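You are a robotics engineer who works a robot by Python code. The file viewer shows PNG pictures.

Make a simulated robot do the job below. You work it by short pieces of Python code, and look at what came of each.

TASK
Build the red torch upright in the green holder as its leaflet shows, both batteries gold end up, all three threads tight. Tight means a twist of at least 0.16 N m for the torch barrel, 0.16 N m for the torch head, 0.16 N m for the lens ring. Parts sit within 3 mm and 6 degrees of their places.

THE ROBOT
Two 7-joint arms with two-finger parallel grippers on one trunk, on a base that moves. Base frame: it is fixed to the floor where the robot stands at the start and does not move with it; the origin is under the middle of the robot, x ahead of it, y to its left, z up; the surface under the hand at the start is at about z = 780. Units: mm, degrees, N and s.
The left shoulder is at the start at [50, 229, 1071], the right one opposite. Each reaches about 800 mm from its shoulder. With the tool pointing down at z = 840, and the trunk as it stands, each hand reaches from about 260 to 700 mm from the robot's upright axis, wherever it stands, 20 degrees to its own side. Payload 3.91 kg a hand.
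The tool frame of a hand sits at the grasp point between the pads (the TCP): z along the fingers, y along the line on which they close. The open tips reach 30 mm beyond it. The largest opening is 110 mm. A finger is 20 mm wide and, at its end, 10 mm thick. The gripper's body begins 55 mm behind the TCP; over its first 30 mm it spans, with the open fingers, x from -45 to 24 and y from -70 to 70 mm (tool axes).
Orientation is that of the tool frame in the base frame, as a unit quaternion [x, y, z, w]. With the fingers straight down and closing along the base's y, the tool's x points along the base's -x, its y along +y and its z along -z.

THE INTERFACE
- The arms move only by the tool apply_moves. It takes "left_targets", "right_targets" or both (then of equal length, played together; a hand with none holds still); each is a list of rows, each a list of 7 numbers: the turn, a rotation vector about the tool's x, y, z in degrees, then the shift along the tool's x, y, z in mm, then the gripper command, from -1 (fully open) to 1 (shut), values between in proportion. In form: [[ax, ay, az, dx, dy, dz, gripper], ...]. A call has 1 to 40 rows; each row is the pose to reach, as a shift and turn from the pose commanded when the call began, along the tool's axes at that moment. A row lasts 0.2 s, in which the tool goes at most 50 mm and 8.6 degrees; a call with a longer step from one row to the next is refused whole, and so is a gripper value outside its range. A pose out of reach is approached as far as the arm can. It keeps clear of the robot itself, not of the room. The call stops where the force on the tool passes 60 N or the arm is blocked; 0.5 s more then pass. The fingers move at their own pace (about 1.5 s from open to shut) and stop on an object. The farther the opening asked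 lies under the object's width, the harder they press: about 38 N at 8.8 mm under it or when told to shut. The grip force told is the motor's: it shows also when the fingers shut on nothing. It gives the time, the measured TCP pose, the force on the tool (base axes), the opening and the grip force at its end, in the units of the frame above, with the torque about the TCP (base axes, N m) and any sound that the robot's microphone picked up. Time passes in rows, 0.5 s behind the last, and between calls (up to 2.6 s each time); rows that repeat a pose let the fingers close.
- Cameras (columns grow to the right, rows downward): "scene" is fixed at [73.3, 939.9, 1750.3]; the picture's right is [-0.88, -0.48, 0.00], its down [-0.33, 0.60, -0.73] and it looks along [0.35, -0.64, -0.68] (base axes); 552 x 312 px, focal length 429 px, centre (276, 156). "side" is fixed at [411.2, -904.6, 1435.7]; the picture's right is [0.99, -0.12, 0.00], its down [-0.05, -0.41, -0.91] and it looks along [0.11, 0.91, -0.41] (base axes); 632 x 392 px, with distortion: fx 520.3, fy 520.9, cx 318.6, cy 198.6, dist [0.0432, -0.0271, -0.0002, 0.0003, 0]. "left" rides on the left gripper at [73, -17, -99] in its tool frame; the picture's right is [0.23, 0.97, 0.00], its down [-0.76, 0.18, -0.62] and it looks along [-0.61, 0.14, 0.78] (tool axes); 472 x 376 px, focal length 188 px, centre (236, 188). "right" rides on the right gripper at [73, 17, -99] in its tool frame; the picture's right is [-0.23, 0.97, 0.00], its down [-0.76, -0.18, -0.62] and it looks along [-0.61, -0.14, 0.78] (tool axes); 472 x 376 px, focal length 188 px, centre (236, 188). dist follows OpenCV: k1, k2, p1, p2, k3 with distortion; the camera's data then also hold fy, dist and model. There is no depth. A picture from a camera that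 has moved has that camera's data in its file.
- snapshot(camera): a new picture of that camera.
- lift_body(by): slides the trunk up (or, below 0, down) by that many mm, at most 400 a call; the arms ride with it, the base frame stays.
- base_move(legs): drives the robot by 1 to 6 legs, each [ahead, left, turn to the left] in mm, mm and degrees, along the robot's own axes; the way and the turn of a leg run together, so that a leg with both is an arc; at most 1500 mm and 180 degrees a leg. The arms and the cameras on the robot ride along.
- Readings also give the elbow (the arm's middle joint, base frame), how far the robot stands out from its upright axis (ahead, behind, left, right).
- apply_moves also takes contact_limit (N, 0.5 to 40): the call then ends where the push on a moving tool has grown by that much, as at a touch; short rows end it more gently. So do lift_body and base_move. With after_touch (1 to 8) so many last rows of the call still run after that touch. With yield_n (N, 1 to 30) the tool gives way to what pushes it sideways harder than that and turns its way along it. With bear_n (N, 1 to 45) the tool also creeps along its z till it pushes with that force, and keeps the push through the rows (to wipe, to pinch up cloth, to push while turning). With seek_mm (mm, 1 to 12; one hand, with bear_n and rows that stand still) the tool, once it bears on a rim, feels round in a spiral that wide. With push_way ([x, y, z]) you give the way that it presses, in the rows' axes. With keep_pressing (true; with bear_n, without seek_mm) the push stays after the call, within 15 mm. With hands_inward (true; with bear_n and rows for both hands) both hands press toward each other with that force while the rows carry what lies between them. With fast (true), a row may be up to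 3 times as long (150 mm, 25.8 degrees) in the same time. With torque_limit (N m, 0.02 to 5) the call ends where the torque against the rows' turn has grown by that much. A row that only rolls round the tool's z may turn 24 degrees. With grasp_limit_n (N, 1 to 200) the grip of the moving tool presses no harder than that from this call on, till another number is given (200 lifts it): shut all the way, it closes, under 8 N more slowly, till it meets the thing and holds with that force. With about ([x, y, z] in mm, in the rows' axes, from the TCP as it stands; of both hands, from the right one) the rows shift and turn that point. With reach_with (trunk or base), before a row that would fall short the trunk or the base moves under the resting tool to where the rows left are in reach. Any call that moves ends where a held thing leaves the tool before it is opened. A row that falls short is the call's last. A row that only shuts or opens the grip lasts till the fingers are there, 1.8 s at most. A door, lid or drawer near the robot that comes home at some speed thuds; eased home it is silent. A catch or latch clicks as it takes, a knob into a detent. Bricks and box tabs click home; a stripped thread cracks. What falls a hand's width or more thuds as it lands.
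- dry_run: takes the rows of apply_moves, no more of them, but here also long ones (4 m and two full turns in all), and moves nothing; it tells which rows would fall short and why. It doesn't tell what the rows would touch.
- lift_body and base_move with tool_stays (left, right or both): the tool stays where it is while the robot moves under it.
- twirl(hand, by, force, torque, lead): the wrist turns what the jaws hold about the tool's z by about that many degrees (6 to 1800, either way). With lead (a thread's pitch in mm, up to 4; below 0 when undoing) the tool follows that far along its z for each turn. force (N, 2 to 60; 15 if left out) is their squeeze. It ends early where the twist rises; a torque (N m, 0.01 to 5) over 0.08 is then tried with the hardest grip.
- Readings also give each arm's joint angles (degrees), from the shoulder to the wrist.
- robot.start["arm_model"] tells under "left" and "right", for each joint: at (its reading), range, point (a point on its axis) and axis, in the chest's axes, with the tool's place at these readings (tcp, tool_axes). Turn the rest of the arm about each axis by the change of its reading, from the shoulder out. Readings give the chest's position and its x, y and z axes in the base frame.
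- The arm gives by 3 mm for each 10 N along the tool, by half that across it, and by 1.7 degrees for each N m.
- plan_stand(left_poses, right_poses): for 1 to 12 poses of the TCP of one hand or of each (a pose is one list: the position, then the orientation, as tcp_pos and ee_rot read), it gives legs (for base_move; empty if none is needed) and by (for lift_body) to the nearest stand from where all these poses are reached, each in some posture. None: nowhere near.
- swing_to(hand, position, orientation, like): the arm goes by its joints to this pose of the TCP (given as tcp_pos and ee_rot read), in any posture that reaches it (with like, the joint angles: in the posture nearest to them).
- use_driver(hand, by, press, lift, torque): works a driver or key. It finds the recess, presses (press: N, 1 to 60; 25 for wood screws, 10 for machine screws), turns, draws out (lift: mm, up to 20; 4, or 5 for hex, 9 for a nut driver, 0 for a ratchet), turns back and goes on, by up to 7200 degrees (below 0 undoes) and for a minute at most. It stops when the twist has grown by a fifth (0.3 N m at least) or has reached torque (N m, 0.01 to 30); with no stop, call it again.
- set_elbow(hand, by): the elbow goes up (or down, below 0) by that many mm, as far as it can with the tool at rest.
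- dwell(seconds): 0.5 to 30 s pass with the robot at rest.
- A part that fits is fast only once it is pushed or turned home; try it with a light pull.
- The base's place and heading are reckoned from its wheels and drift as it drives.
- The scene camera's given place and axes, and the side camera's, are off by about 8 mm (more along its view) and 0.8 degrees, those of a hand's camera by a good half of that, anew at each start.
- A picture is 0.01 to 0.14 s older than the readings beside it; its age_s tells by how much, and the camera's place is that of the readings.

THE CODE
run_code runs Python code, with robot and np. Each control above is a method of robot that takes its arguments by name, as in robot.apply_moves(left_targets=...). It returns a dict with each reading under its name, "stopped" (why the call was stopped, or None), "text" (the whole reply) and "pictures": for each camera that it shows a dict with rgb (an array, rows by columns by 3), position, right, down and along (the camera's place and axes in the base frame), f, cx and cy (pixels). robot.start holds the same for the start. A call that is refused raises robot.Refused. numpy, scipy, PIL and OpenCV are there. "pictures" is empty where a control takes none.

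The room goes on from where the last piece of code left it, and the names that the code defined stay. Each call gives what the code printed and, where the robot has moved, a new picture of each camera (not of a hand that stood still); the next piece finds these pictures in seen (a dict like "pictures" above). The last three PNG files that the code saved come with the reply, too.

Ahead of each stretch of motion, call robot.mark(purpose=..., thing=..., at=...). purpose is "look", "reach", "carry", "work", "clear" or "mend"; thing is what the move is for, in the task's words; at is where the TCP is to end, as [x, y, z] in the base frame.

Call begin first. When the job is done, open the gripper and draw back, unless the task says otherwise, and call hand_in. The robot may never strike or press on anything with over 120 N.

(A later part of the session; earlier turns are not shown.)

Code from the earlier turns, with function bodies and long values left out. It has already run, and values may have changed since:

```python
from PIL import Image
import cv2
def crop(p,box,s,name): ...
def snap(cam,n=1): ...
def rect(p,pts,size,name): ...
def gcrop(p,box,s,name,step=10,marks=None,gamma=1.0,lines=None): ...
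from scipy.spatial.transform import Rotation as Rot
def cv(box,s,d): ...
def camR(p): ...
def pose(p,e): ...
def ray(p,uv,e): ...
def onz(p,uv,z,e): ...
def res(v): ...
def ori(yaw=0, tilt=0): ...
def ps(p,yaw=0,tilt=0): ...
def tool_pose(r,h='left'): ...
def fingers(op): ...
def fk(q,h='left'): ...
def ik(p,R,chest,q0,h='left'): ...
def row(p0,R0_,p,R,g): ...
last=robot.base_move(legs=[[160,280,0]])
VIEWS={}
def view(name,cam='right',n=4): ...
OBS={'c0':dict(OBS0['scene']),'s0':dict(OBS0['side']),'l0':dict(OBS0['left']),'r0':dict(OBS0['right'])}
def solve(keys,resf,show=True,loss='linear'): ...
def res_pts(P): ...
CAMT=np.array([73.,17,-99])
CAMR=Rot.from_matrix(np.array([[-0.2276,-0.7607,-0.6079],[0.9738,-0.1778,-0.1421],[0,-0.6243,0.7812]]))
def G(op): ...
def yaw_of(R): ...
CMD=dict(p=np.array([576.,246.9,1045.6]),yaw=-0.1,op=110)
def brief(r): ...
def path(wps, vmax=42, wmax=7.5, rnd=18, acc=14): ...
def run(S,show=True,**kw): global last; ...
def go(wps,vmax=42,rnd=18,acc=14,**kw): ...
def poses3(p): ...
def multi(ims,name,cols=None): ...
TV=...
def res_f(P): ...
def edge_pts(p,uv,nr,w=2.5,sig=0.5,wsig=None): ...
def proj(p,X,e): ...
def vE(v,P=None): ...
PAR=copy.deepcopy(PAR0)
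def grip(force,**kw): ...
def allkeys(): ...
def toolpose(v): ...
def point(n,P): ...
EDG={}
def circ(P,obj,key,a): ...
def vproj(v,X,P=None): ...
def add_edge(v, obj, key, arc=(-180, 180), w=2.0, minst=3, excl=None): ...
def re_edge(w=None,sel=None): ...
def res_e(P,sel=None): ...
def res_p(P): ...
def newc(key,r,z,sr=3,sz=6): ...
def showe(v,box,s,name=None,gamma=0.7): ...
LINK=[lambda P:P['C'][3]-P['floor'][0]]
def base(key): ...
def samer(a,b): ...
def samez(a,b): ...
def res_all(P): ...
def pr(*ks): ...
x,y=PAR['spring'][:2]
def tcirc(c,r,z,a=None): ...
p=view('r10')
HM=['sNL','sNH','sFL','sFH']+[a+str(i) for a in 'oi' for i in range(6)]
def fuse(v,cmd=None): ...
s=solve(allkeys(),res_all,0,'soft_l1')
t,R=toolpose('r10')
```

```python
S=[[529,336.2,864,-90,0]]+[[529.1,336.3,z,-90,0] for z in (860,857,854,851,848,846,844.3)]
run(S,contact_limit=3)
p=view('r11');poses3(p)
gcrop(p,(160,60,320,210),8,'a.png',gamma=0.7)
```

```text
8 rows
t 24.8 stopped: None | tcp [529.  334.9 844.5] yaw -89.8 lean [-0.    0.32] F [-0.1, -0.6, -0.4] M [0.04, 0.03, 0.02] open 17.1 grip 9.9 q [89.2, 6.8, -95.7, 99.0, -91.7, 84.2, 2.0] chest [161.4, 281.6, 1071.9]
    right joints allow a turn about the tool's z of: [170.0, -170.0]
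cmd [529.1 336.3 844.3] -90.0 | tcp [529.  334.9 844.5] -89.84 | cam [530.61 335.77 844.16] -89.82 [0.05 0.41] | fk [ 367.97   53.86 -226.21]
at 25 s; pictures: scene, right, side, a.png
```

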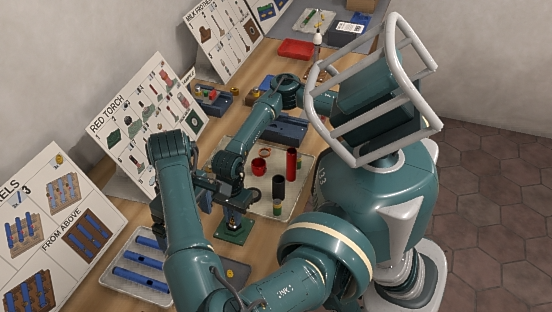

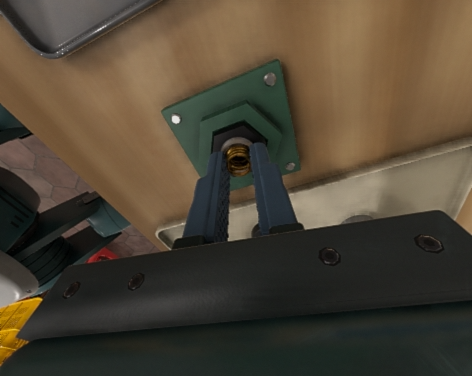

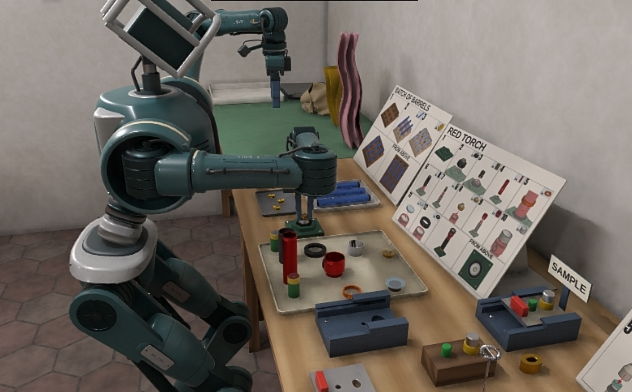

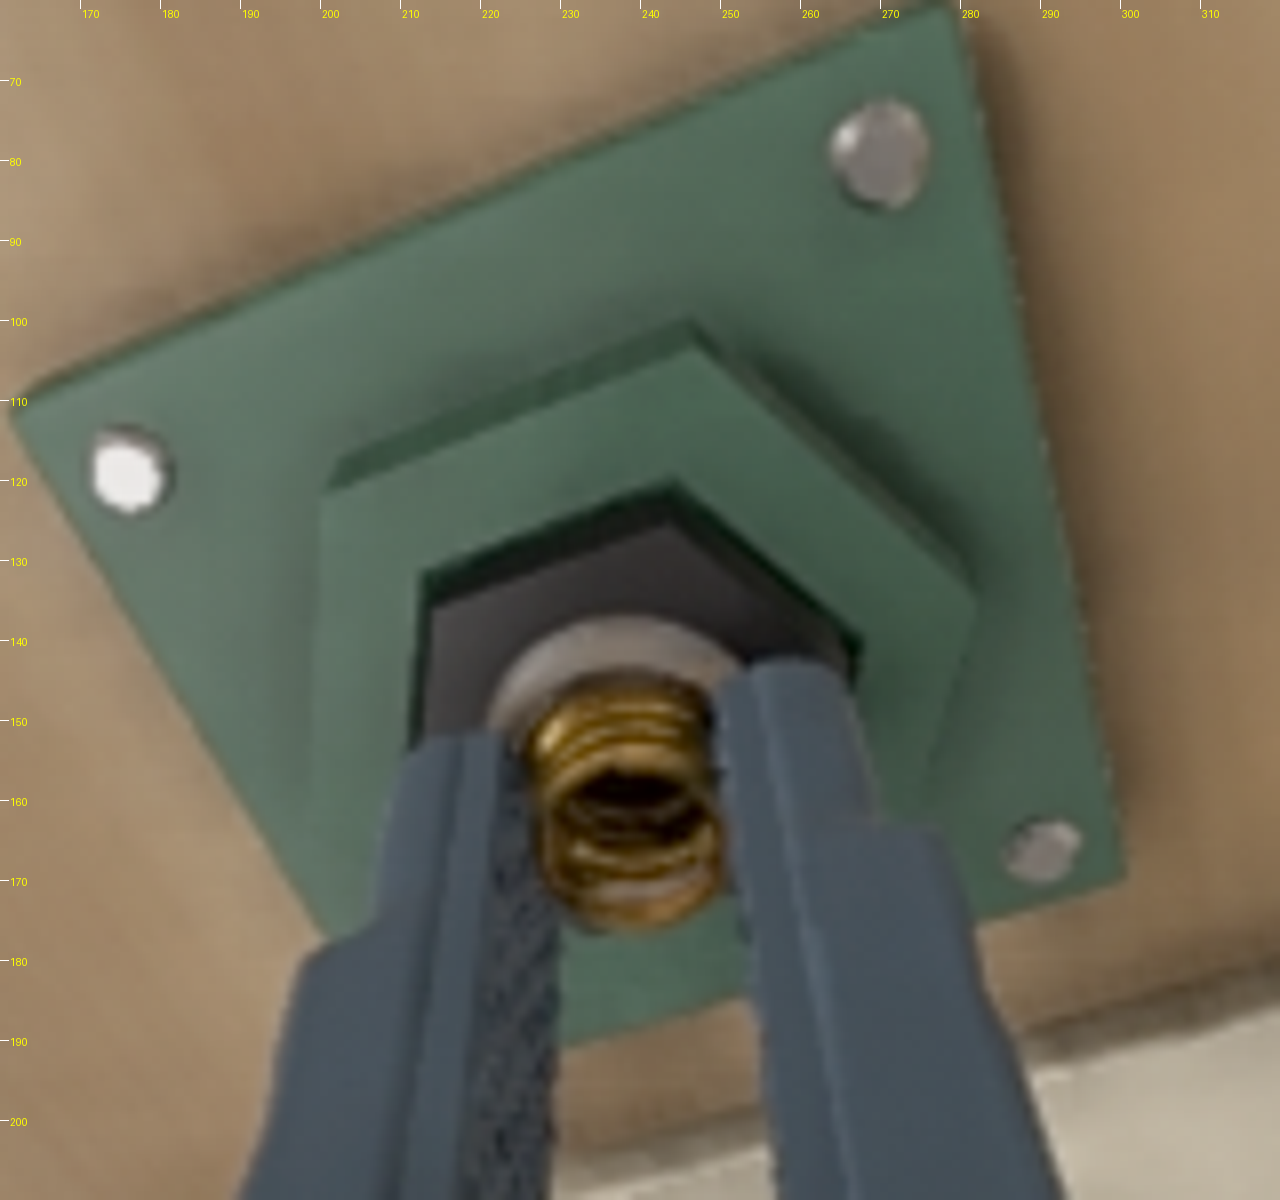

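```python
OBS['r11']=cv((160,60),8,dict(sNH=(127,475),sFH=(882,154),sFL=(1042,851),o1=(691,346),o2=(323,494),o0=(979,599),i1=(674,477),i2=(420,571),i0=(866,640),dt1=(668,523),dt2=(433,608)))
PAR['Vr11']=np.zeros(6);fuse('r11',CMD['p'])
robot.mark(purpose='clear',thing='spring',at=[529.1,336.3,847])
run([[529.1,336.3,844.3,-90,26],[529.1,336.3,847,-90,30]])
p=view('r12');fuse('r12',CMD['p']);view('s12','side',8)
multi([gcrop(p,(195,110,285,200),8,None,gamma=0.7),gcrop(VIEWS['s12'],(275,190,335,250),12,None,gamma=0.6)],'a.png')
robot.mark(purpose='reach',thing='torch barrel',at=[474.5,86.3,873])
x,y=PAR['barrel'][:2];print(x,y)
go([(529,336,890,-90,40),(515,270,960,-80,50),(x,y,965,-45,50),(x,y,940,-45,50)],rnd=14)
p=view('r13');poses3(p);fuse('r13',CMD['p'])
A=np.linspace(0,6.3,60)
gcrop(p,(0,0,472,280),3,'b.png',step=20,lines=[vproj('r13',circ(PAR,'barrel',k,A)) for k in('barrel.in','barrel.b')])
```

```text
2 rows
t 25.8 stopped: None | tcp [529.4 335.3 847.5] yaw -89.8 lean [-0.    0.32] F [0.2, -0.5, 0.1] M [-0.01, -0.04, 0.01] open 29.9 grip 0.1 q [89.4, 6.8, -95.5, 99.0, -91.5, 84.3, 2.1] chest [161.4, 281.6, 1071.9]
    right joints allow a turn about the tool's z of: [170.0, -170.0]
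474.5463368910048 86.28981108061068
11 rows
t 28.4 stopped: None | tcp [475.2  85.9 940.6] yaw -44.9 lean [-0.11  0.04] F [-0.1, 0.7, 0.0] M [-0.02, 0.0, 0.01] open 51.1 grip 0.1 q [92.9, 58.1, -79.5, 134.5, -79.6, 98.1, -57.9] chest [161.4, 281.9, 1070.9]
    right joints allow a turn about the tool's z of: [230.0, -110.0]
cmd [474.55  86.29 940.  ] -45.0 | tcp [475.2  85.9 940.6] -44.92 | cam [474.79  86.03 940.67] -44.78 [-0.09  0.07] | fk [ 314.2  -196.71 -131.35]
at 28 s; pictures: scene, right, side, a.png, b.png
```

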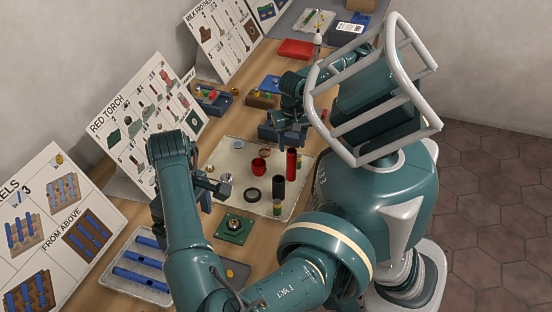

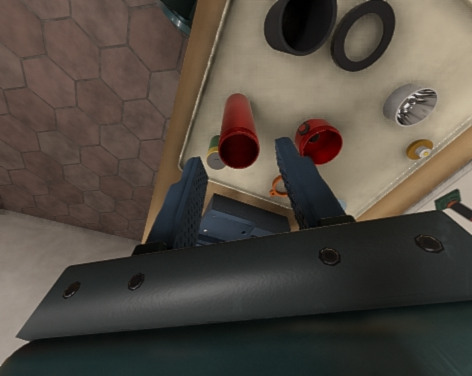

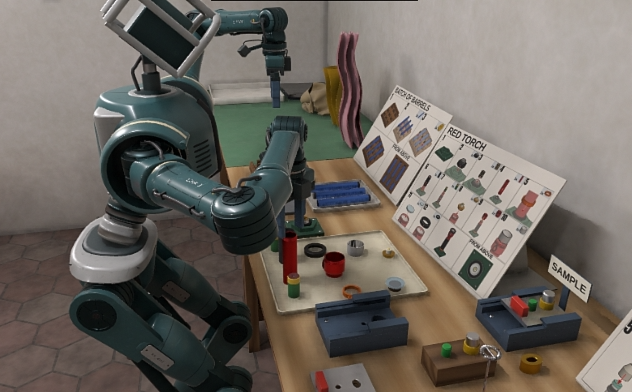

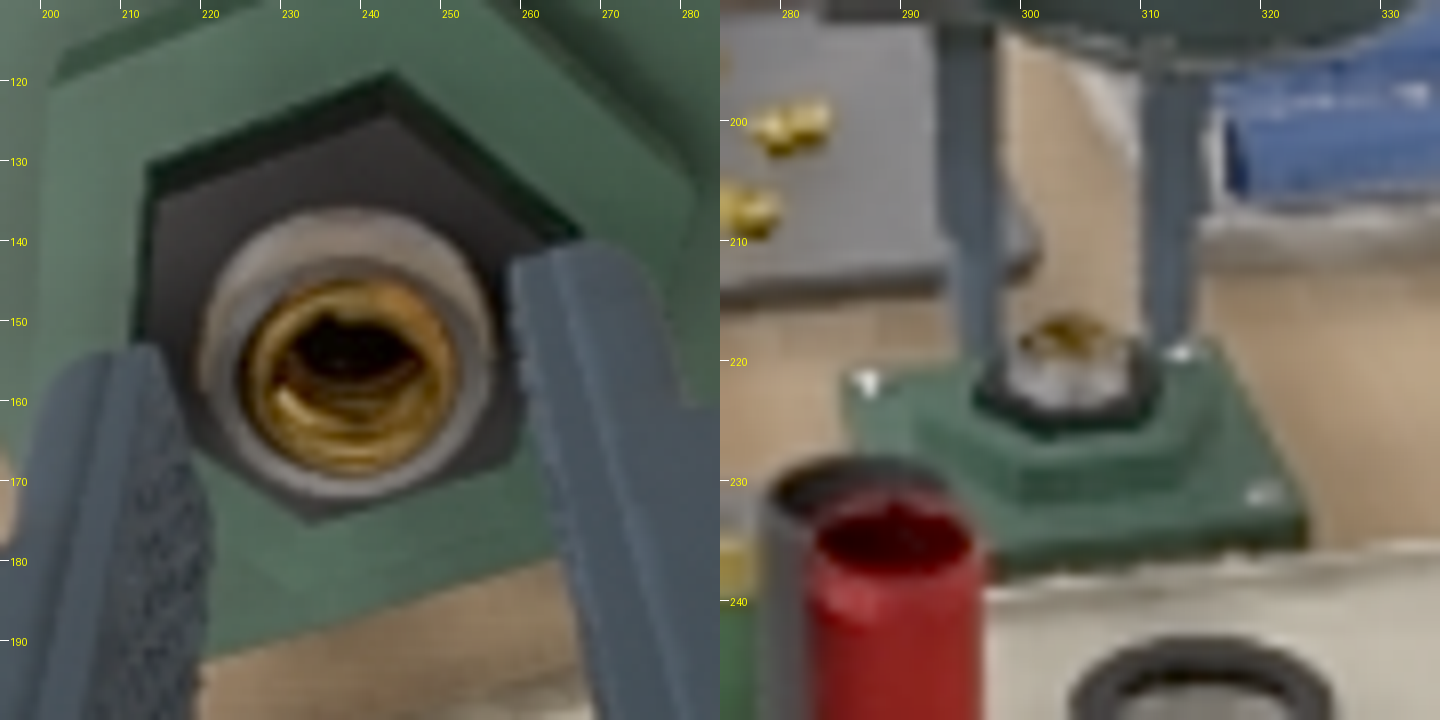

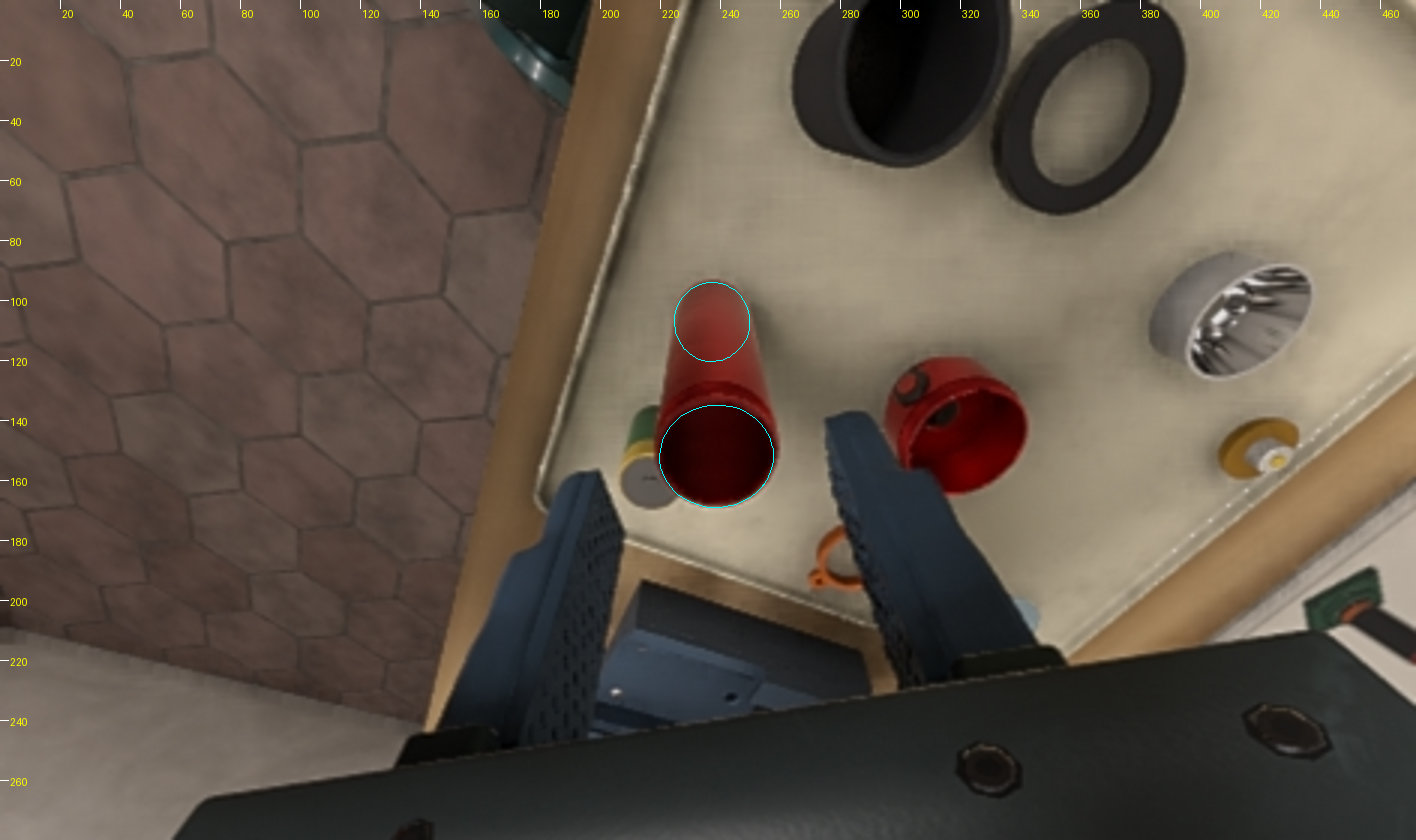

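```python
PAR['Vr13']=np.zeros(6)
OBS['r13']=cv((0,0),3,dict(bulb=(1277,461),refl=(1251,323)))
add_edge('r13','barrel','barrel.b',(-70,70));add_edge('r13','barrel','barrel.in',(-80,80),w=1.5)
newc('barrel.t',15.2,901);samez('barrel.t','barrel.in');add_edge('r13','barrel','barrel.t',(110,250),minst=10);add_edge('r8','barrel','barrel.t',(-150,-85),w=3,minst=10)
s=solve(allkeys(),res_all,0,'soft_l1');print(2*s.cost)
pr('floor','H','D','barrel','barrel.t','barrel.in','barrel.b','Eright','Vr13','Vr11')
t,R=toolpose('r13');print(t,np.degrees(R.apply([0,0,1])[:2]))
d=PAR['barrel'][:2]-t[:2];print('corr',d)
x,y=CMD['p'][:2]+np.clip(d,-1.5,1.5)*0.8
go([(x,y,876,-45,46)],vmax=20,acc=9)
grip(20)
p=view('r14');poses3(p);fuse('r14',CMD['p'])
gcrop(p,(160,90,320,250),7,'a.png',gamma=0.8,lines=[tcirc((0,0),PAR[k][0],876.3-PAR[k][1]) for k in ('barrel.in','barrel.b')])
```

```text
688.9955421482772
floor [782.98]
H [528.89 336.03 799.61   7.36  34.57  23.65  35.97 789.75]
D [528.62 335.66   6.88 804.5 ]
barrel [474.5   86.44 900.26]
barrel.t [ 15.4  899.96]
barrel.in [ 14.22 901.11]
barrel.b [ 15.6  782.95]
Eright [-2.16 -1.41 13.38  0.15 -0.1   0.48]
Vr13 [-0.03  0.31  0.23 -0.05 -0.04 -0.01]
Vr11 [-0.08 -0.12  0.32 -0.   -0.03  0.04]
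[475.01  85.63 940.49] [-0.09  0.01]
corr [-0.51  0.81]
5 rows
t 29.8 stopped: None | tcp [474.   86.9 876.8] yaw -44.9 lean [-0.06  0.15] F [-0.4, -0.6, -0.8] M [0.01, -0.02, -0.03] open 48.2 grip 0.1 q [85.3, 58.7, -86.4, 136.0, -91.9, 91.4, -58.0] chest [161.7, 282.6, 1072.7]
    right joints allow a turn about the tool's z of: [230.0, -110.0]
1 rows
t 31.2 stopped: None | tcp [474.   86.9 876.8] yaw -44.9 lean [-0.06  0.15] F [0.6, 0.3, 0.4] M [0.0, 0.03, -0.02] open 31.6 grip 18.9 q [85.3, 58.6, -86.3, 136.0, -91.9, 91.5, -58.0] chest [161.7, 282.6, 1072.7]
    right_mean force: [0.05, -0.23, -0.03]
    right joints allow a turn about the tool's z of: [230.0, -110.0]
cmd [474.14  86.94 876.  ] -45.0 | tcp [474.   86.9 876.8] -44.92 | cam [472.71  86.37 876.09] -44.90 [-0.23  0.14] | fk [ 313.5  -194.83 -195.97]
at 31 s; pictures: scene, right, side, a.png
```

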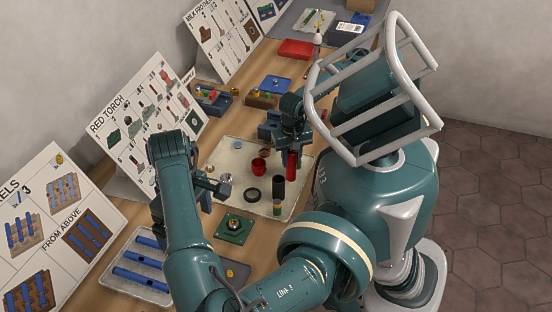

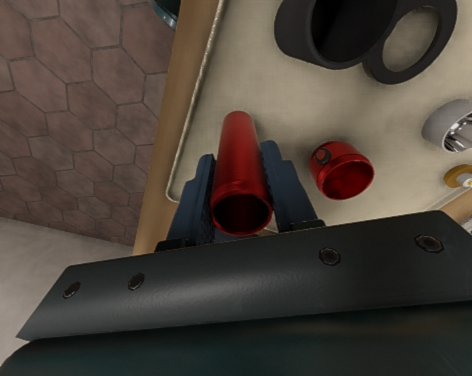

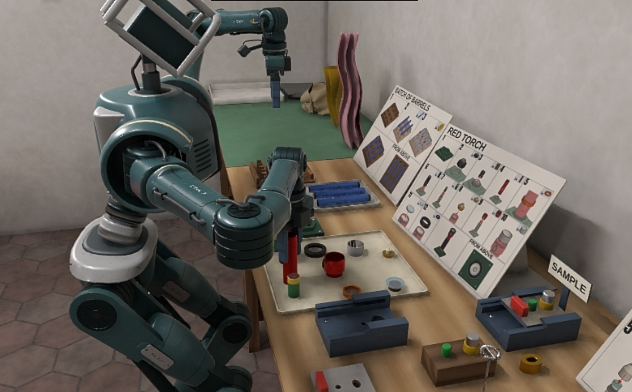

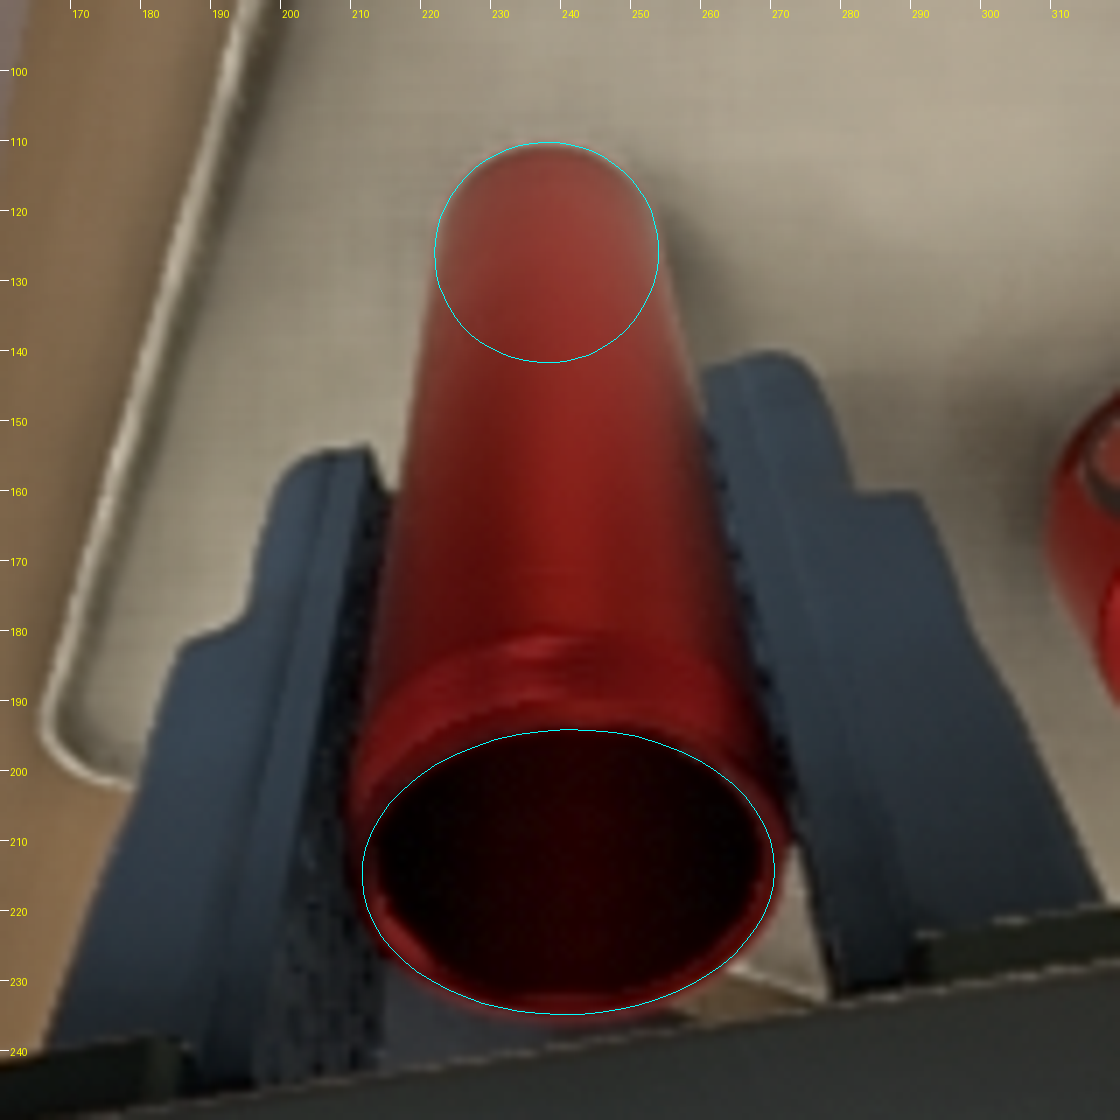

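```python
robot.mark(purpose='carry',thing='torch barrel',at=[528.8,335.9,905])
go([(x,y,995,-35,0),(528.9,335.9,995,25,0),(528.9,335.9,926,30,0)])
p=view('r15');poses3(p);fuse('r15',CMD['p'])
gcrop(p,(160,50,320,200),8,'a.png',gamma=0.7,marks=vproj('r15',np.array([point(n,PAR) for n in HM])),lines=[vproj('r15',circ(PAR,'D','D.in',A))])
```

```text
15 rows
t 34.6 stopped: None | tcp [530.6 334.6 926.6] yaw 29.8 lean [0. 0.] F [-0.2, 0.7, -0.7] M [-0.01, 0.01, -0.01] open 31.6 grip 18.8 q [94.3, 7.0, -86.3, 98.7, -85.2, 93.5, -117.9] chest [162.5, 282.7, 1072.2]
    right joints allow a turn about the tool's z of: [340.0, -50.0]
cmd [528.9 335.9 926. ] 30.0 | tcp [530.6 334.6 926.6] 29.80 | cam [530.22 335.34 926.57] 29.87 [-0.03  0.01] | fk [ 368.89   53.   -145.38]
at 35 s; pictures: scene, right, side, a.png
```

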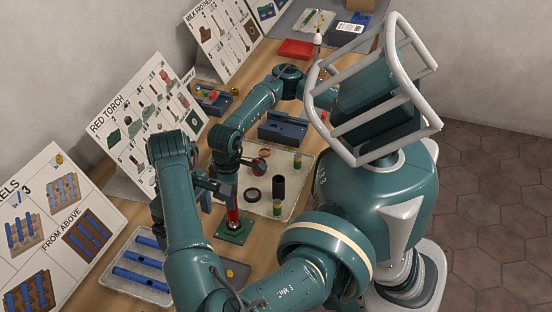

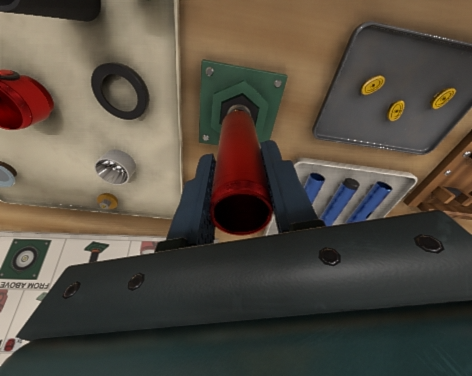

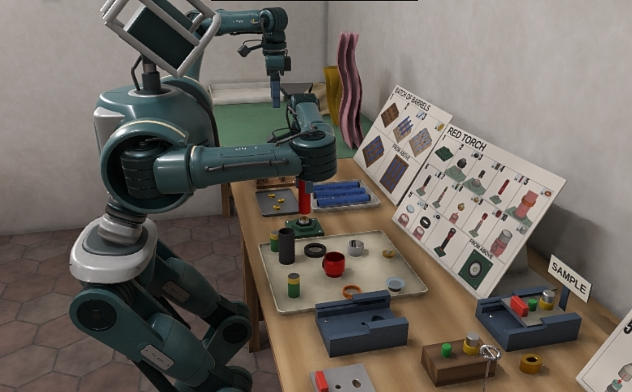

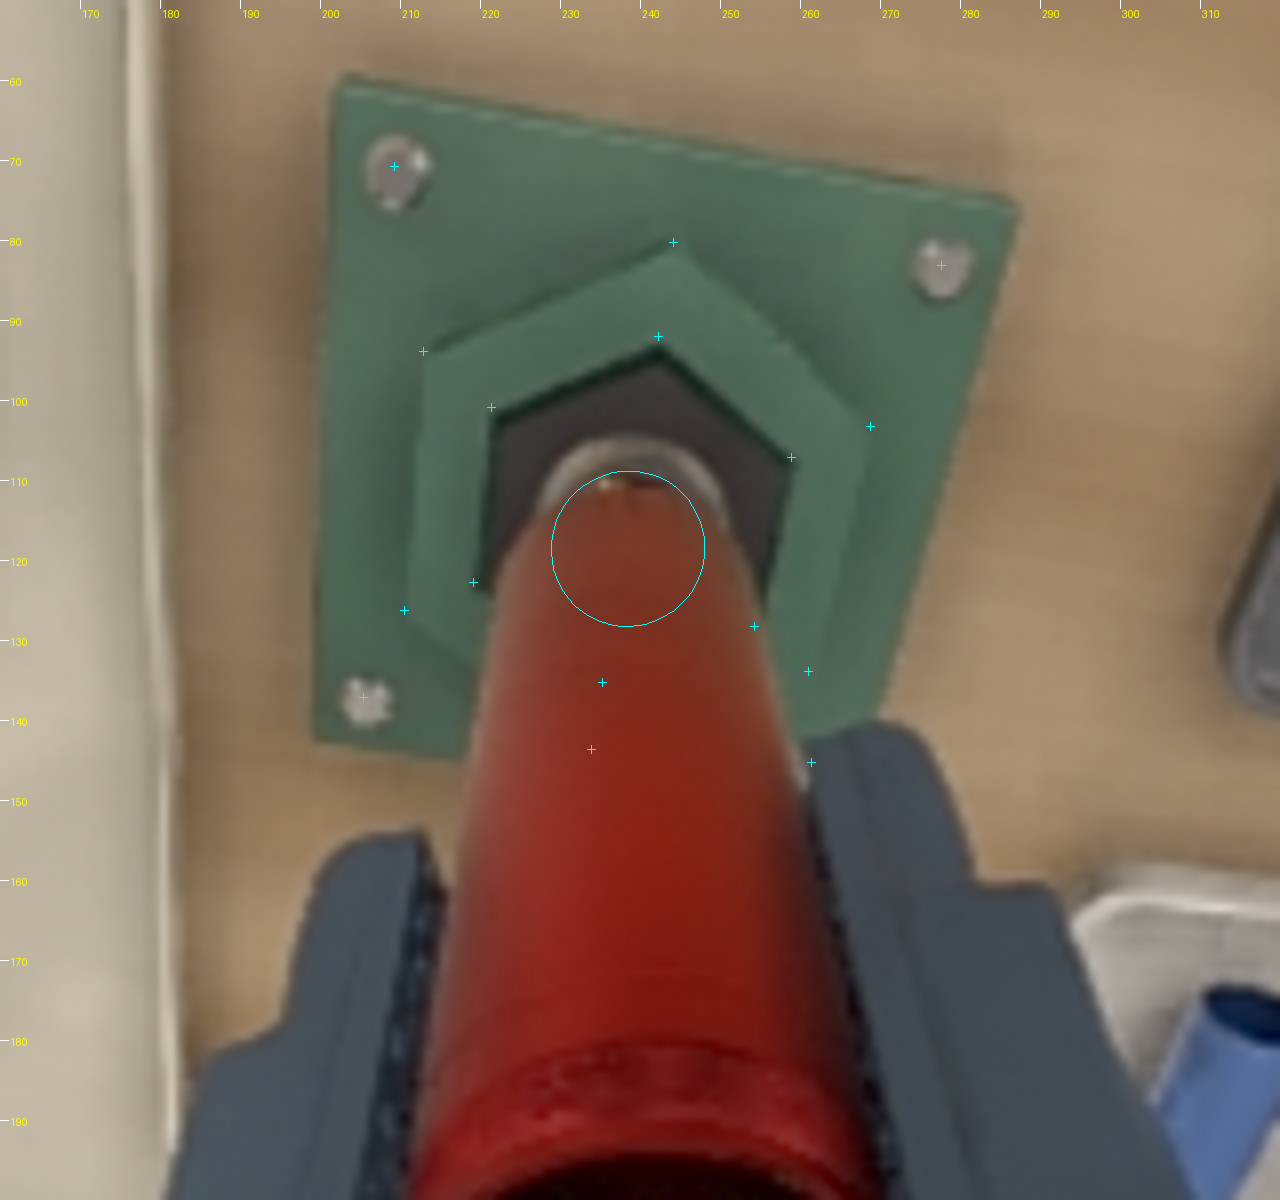

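```python
OBS['r15']=cv((160,50),8,dict(sNL=(396,172),sNH=(942,268),sFL=(366,702),o3=(675,245),o4=(426,355),o2=(872,429),i3=(661,343),i4=(491,412),i2=(797,462),i5=(475,590)))
PAR['Vr15']=np.zeros(6)
for k in list(EDG):
    if k[2]=='barrel.t' and k[0]=='r8': del EDG[k]
s=solve(allkeys(),res_all,0,'soft_l1');print(2*s.cost)
pr('floor','H','D','D.in','barrel.in','Eright','Vr15')
t,R=toolpose('r15');print(t,np.degrees(R.apply([0,0,1])[:2]),'foot',t+R.apply([-0.2,0,93.5]))
def leafrect(v,name,size=(1400,950)):
    H=cv2.getPerspectiveTransform(np.float32(vproj(v,LEAF)-0.5),np.float32([[0,0],[size[0],0],[size[0],size[1]],[0,size[1]]]))
    Image.fromarray(cv2.warpPerspective(VIEWS[v]['rgb'],H,size,flags=cv2.INTER_CUBIC)).save(name)
multi([gcrop(VIEWS['r15'],(0,225,120,290),8,None).rotate(180),gcrop(VIEWS['r2'],(400,80,472,145),8,None).rotate(90,expand=True)],'a.png')
```

```text
556.9372080561586
floor [783.03]
H [528.91 336.11 799.68   7.37  34.58  23.67  35.98 789.78]
D [528.63 335.73   6.87 804.55]
D.in [ 10.13 813.05]
barrel.in [ 14.26 901.27]
Eright [-2.15 -1.4  13.33  0.16 -0.1   0.49]
Vr15 [-0.09 -0.25  0.05  0.05 -0.04  0.03]
[529.72 335.05 926.13] [-0.08 -0.01] foot [529.77 335.13 832.63]
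at 35 s; pictures: a.png
```

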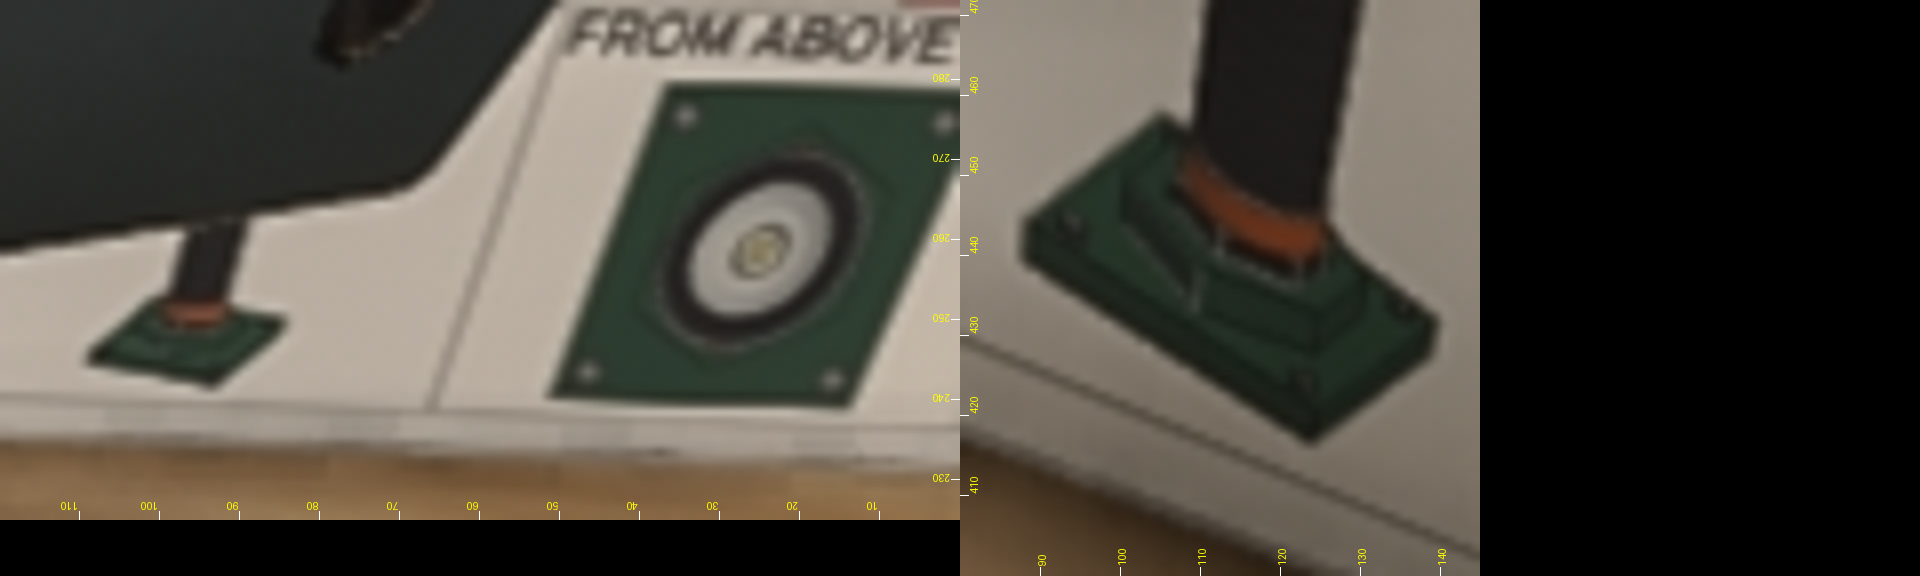

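```python
x,y=527.9,336.4
S=[[x+.3,y-.2,921,30,0]]+[[x,y,z,30,0] for z in (916,912,909,907,905.5,904,902.5,901,899.5,898,896.5)]
run(S,contact_limit=4)
p=view('r16');poses3(p);fuse('r16');view('s16','side',8);view('l16','left')
gcrop(p,(160,50,320,200),8,'a.png',gamma=0.7,marks=vproj('r16',np.array([point(n,PAR) for n in HM])))
multi([gcrop(VIEWS['l16'],(75,55,155,135),9,None,gamma=0.6),gcrop(VIEWS['s16'],(275,190,335,250),12,None,gamma=0.6)],'b.png')
```

```text
12 rows
t 37.2 stopped: stopped in row 10 (right hand): the force on the tool changed by as much as was asked; the commanded pose now lies on the row's line, as far along as the tool got | tcp [528.1 335.3 903.6] yaw 29.7 lean [0. 0.] F [0.4, 0.2, -0.4] M [0.01, 0.03, 0.0] open 31.6 grip 18.5 q [92.2, 6.8, -88.3, 99.3, -87.6, 91.5, -117.4] chest [162.5, 282.7, 1072.1]
    right joints allow a turn about the tool's z of: [290.0, -50.0]
    stopped in row 10 (right hand): the force on the tool changed by as much as was asked; the commanded pose now lies on the row's line, as far along as the tool got
!! CMD needs sync
cmd [527.9 336.4 896.5] 30.0 | tcp [528.1 335.3 903.6] 29.66 | cam [528.52 336.5  903.66] 29.78 [-0.05  0.06] | fk [ 366.69   54.93 -168.39]
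at 37 s; pictures: scene, right, side, a.png, b.png
```

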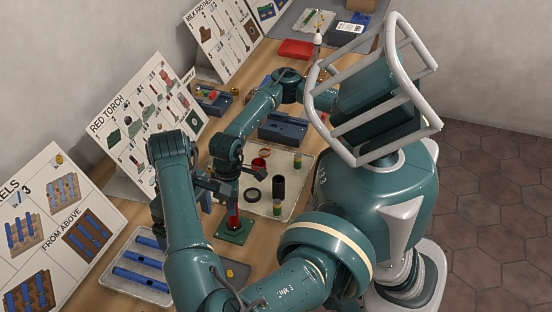

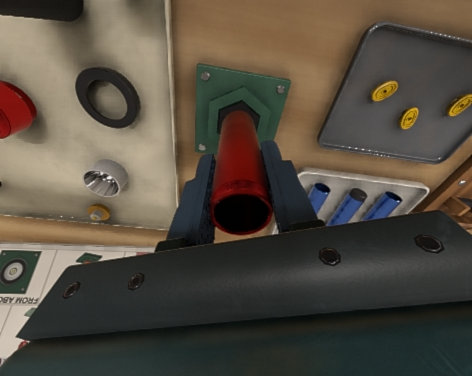

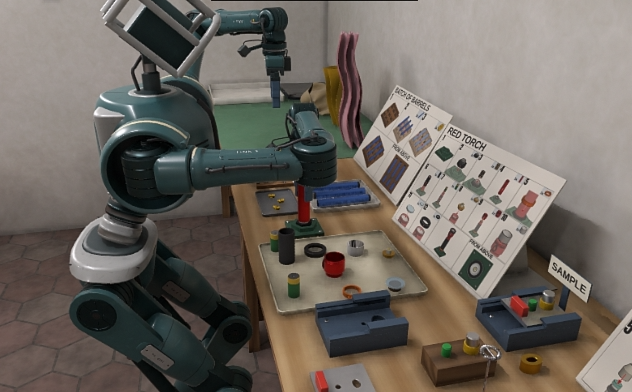

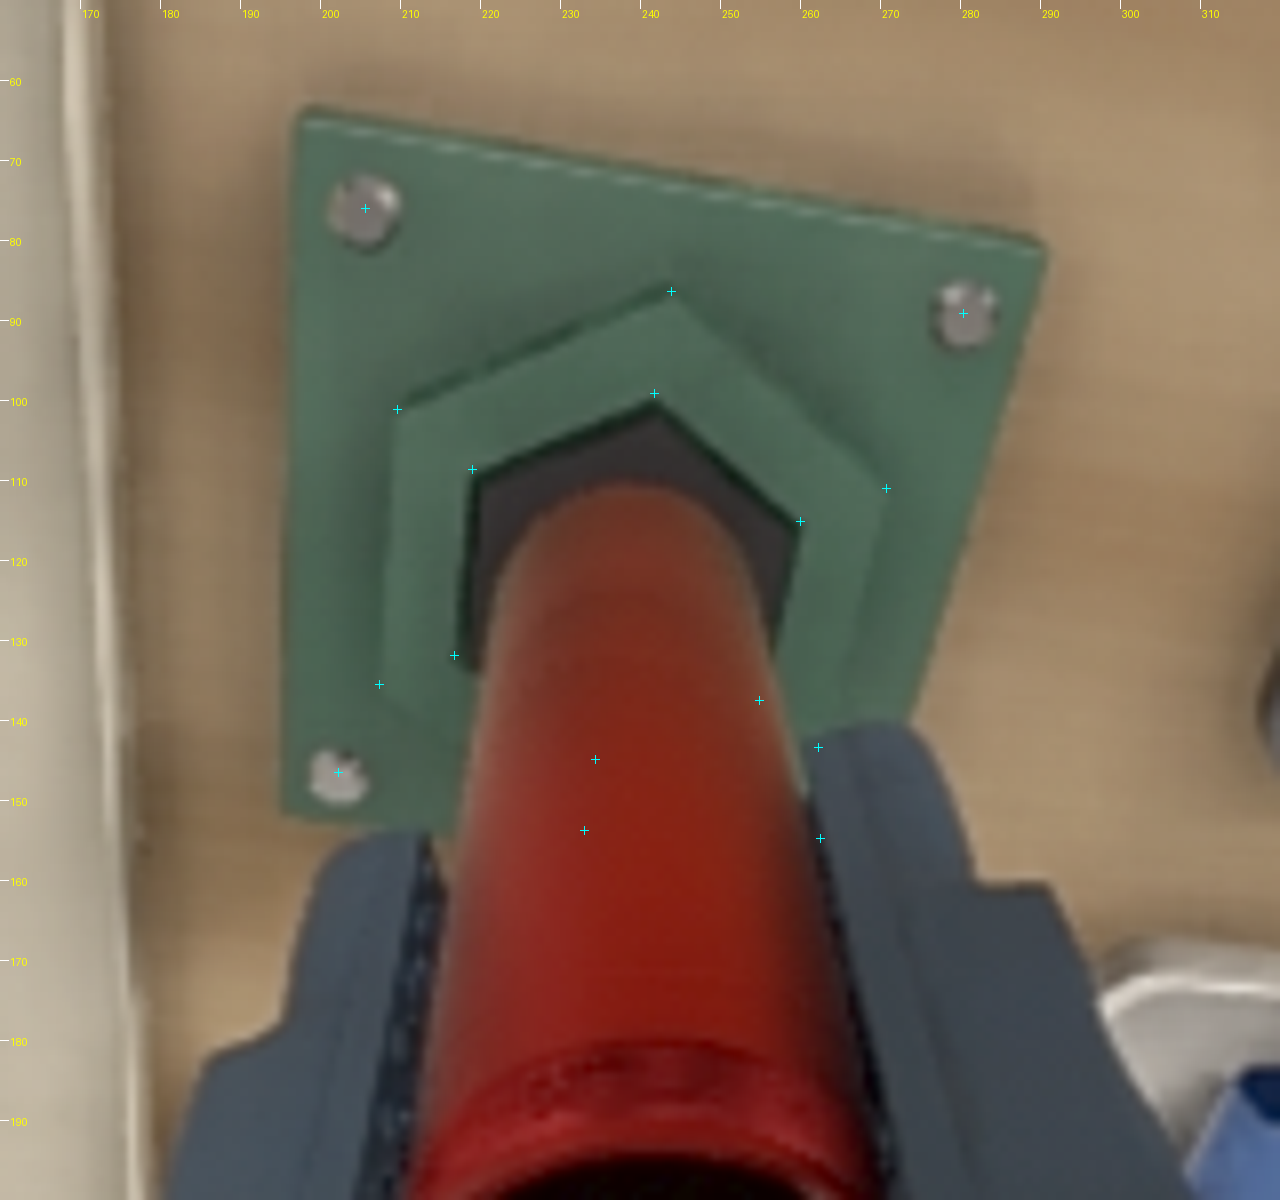

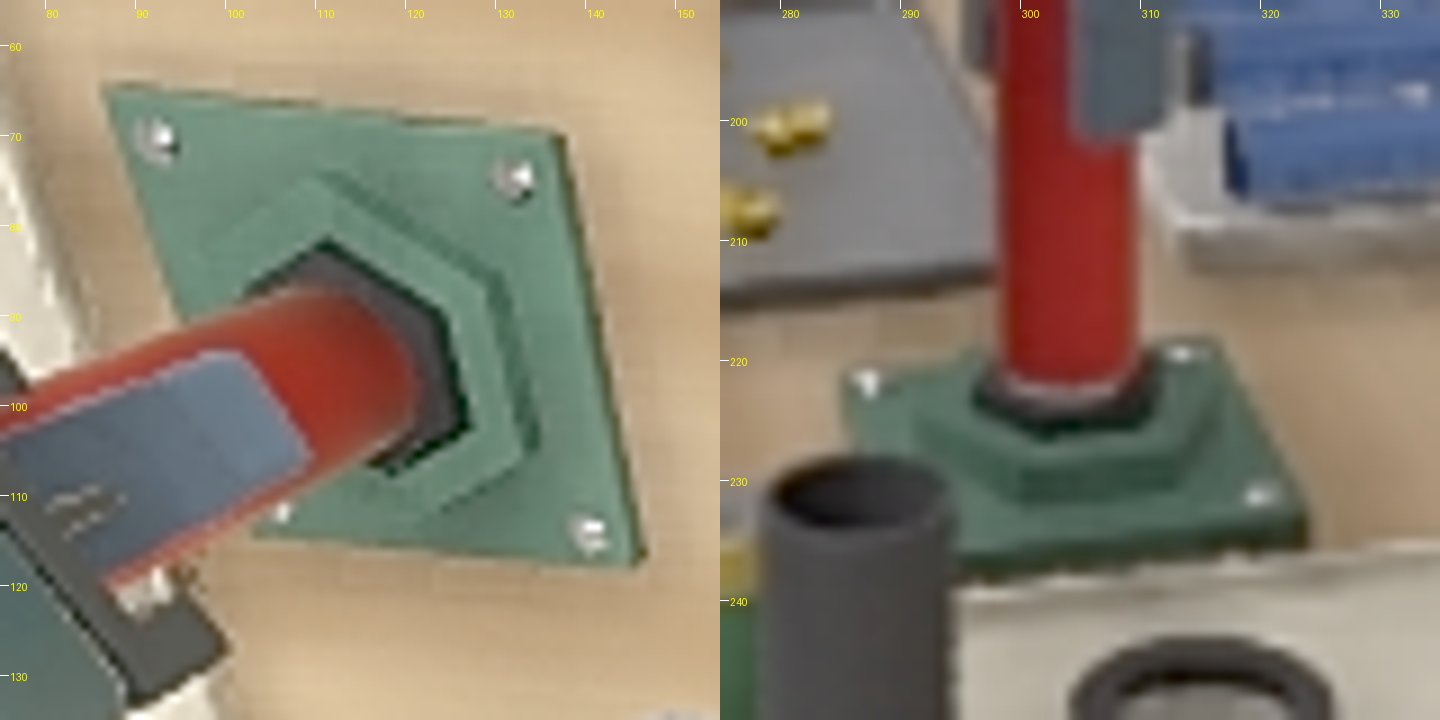

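```python
robot.mark(purpose='work',thing='torch barrel',at=[528.6,335.8,899])
def stroke(total,step=20,g=1,**kw):
    global last
    n=int(np.ceil(abs(total)/step))
    rows=[[0,0,float(total*(i+1)/n),0,0,0,g] for i in range(n)]
    last=robot.apply_moves(right_targets=rows,**kw);brief(last);return last
stroke(280,bear_n=4,torque_limit=0.12)
p=view('r17');poses3(p);fuse('r17');view('s17','side',8);view('l17','left')
gcrop(p,(160,50,320,250),5,'a.png',gamma=0.7,marks=vproj('r17',np.array([point(n,PAR) for n in HM])),lines=[tcirc((0,0),PAR[k][0],876.3-PAR[k][1]) for k in ('barrel.in','barrel.b')])
multi([gcrop(VIEWS['l17'],(75,55,155,135),9,None,gamma=0.6),gcrop(VIEWS['s17'],(275,190,335,250),12,None,gamma=0.6)],'b.png')
```

```text
t 40.5 stopped: None | tcp [529.2 335.6 902.9] yaw 109.5 lean [0.26 0.37] F [2.6, 2.4, 3.4] M [0.15, -0.24, 0.01] open 31.6 grip 18.8 q [96.5, 7.1, -92.8, 99.7, -84.2, 86.7, 162.6] chest [162.5, 282.8, 1072.2]
    right joints allow a turn about the tool's z of: [10.0, -330.0]
cmd [527.9 336.4 896.5] 30.0 | tcp [529.2 335.6 902.9] 109.54 | cam [528.37 335.24 901.97] 109.49 [0.29 0.09] | fk [ 366.86   53.71 -169.7 ]
at 40 s; pictures: scene, right, side, a.png, b.png
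```

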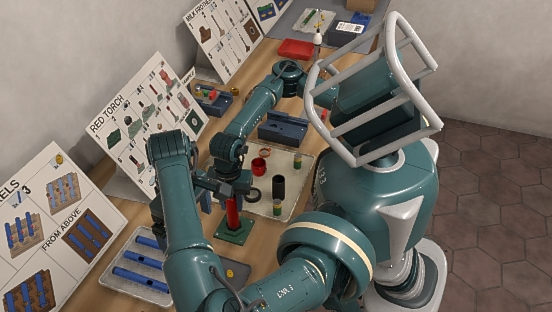

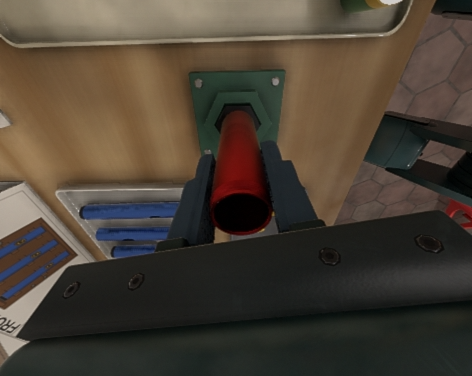

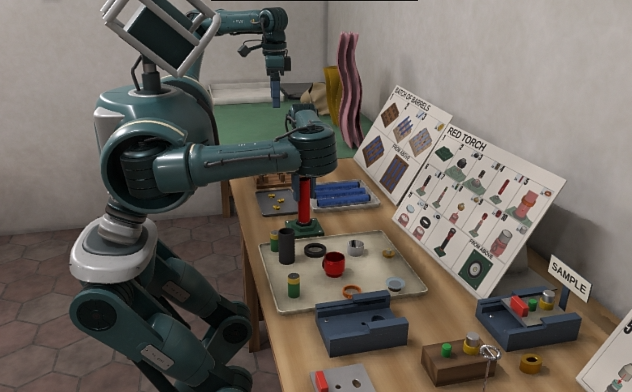

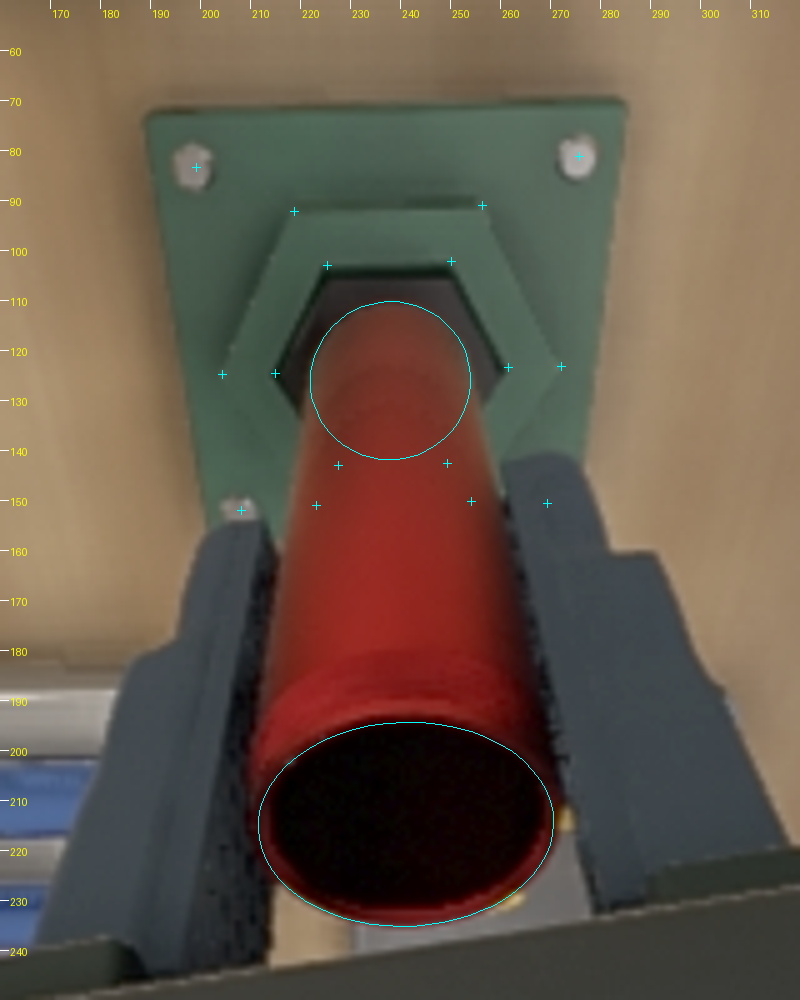

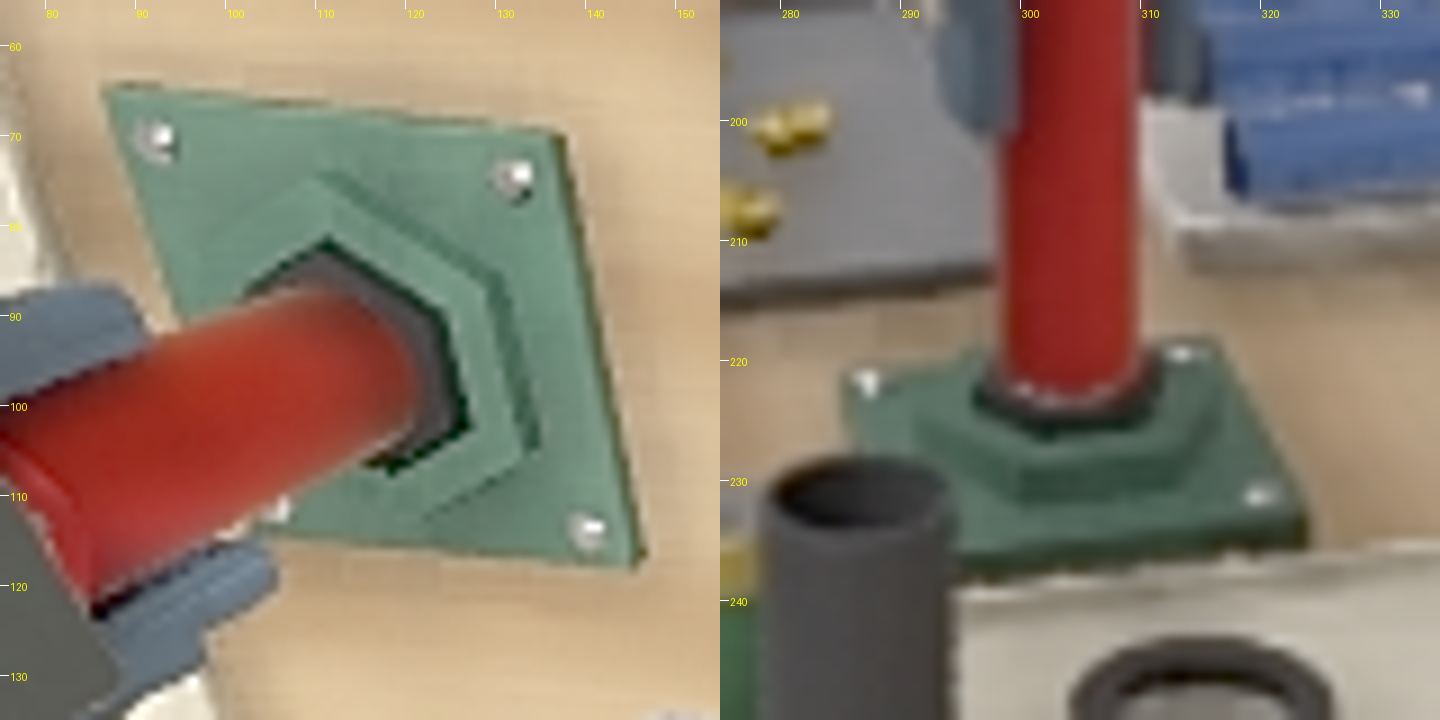

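```python
last=robot.twirl(hand='right',by=1000,force=15,torque=0.25,lead=2.0);brief(last)
p=view('r18');poses3(p);fuse('r18');view('s18','side',8);view('l18','left')
gcrop(p,(160,50,320,250),5,'a.png',gamma=0.7,marks=vproj('r18',np.array([point(n,PAR) for n in HM])),lines=[tcirc((0,0),PAR[k][0],876.3-PAR[k][1]) for k in ('barrel.in','barrel.b')])
multi([gcrop(VIEWS['l18'],(75,55,155,135),9,None,gamma=0.6),gcrop(VIEWS['s18'],(275,190,335,250),12,None,gamma=0.6)],'b.png')
```

```text
t 82.4 stopped: the twist at the wrist rose to the torque asked for | tcp [530.  336.  899.4] yaw -94.8 lean [-0.08 -0.08] F [0.8, -0.3, -0.2] M [0.01, -0.02, 0.0] open 48.6 grip 0.1 q [90.8, 6.6, -87.7, 99.0, -88.8, 92.4, 6.9] chest [162.5, 282.7, 1072.2]
    right_mean force: [0.39, -0.15, 0.09]
    fingers rolled: 796.0
    strokes: 7
    stopped: the twist at the wrist rose to the torque asked for
cmd [527.9 336.4 896.5] 30.0 | tcp [530.  336.  899.4] -94.78 | cam [528.91 337.32 900.75] -94.66 [-0.07 -0.18] | fk [ 367.3    55.07 -172.78]
at 82 s; pictures: scene, right, side, a.png, b.png
```

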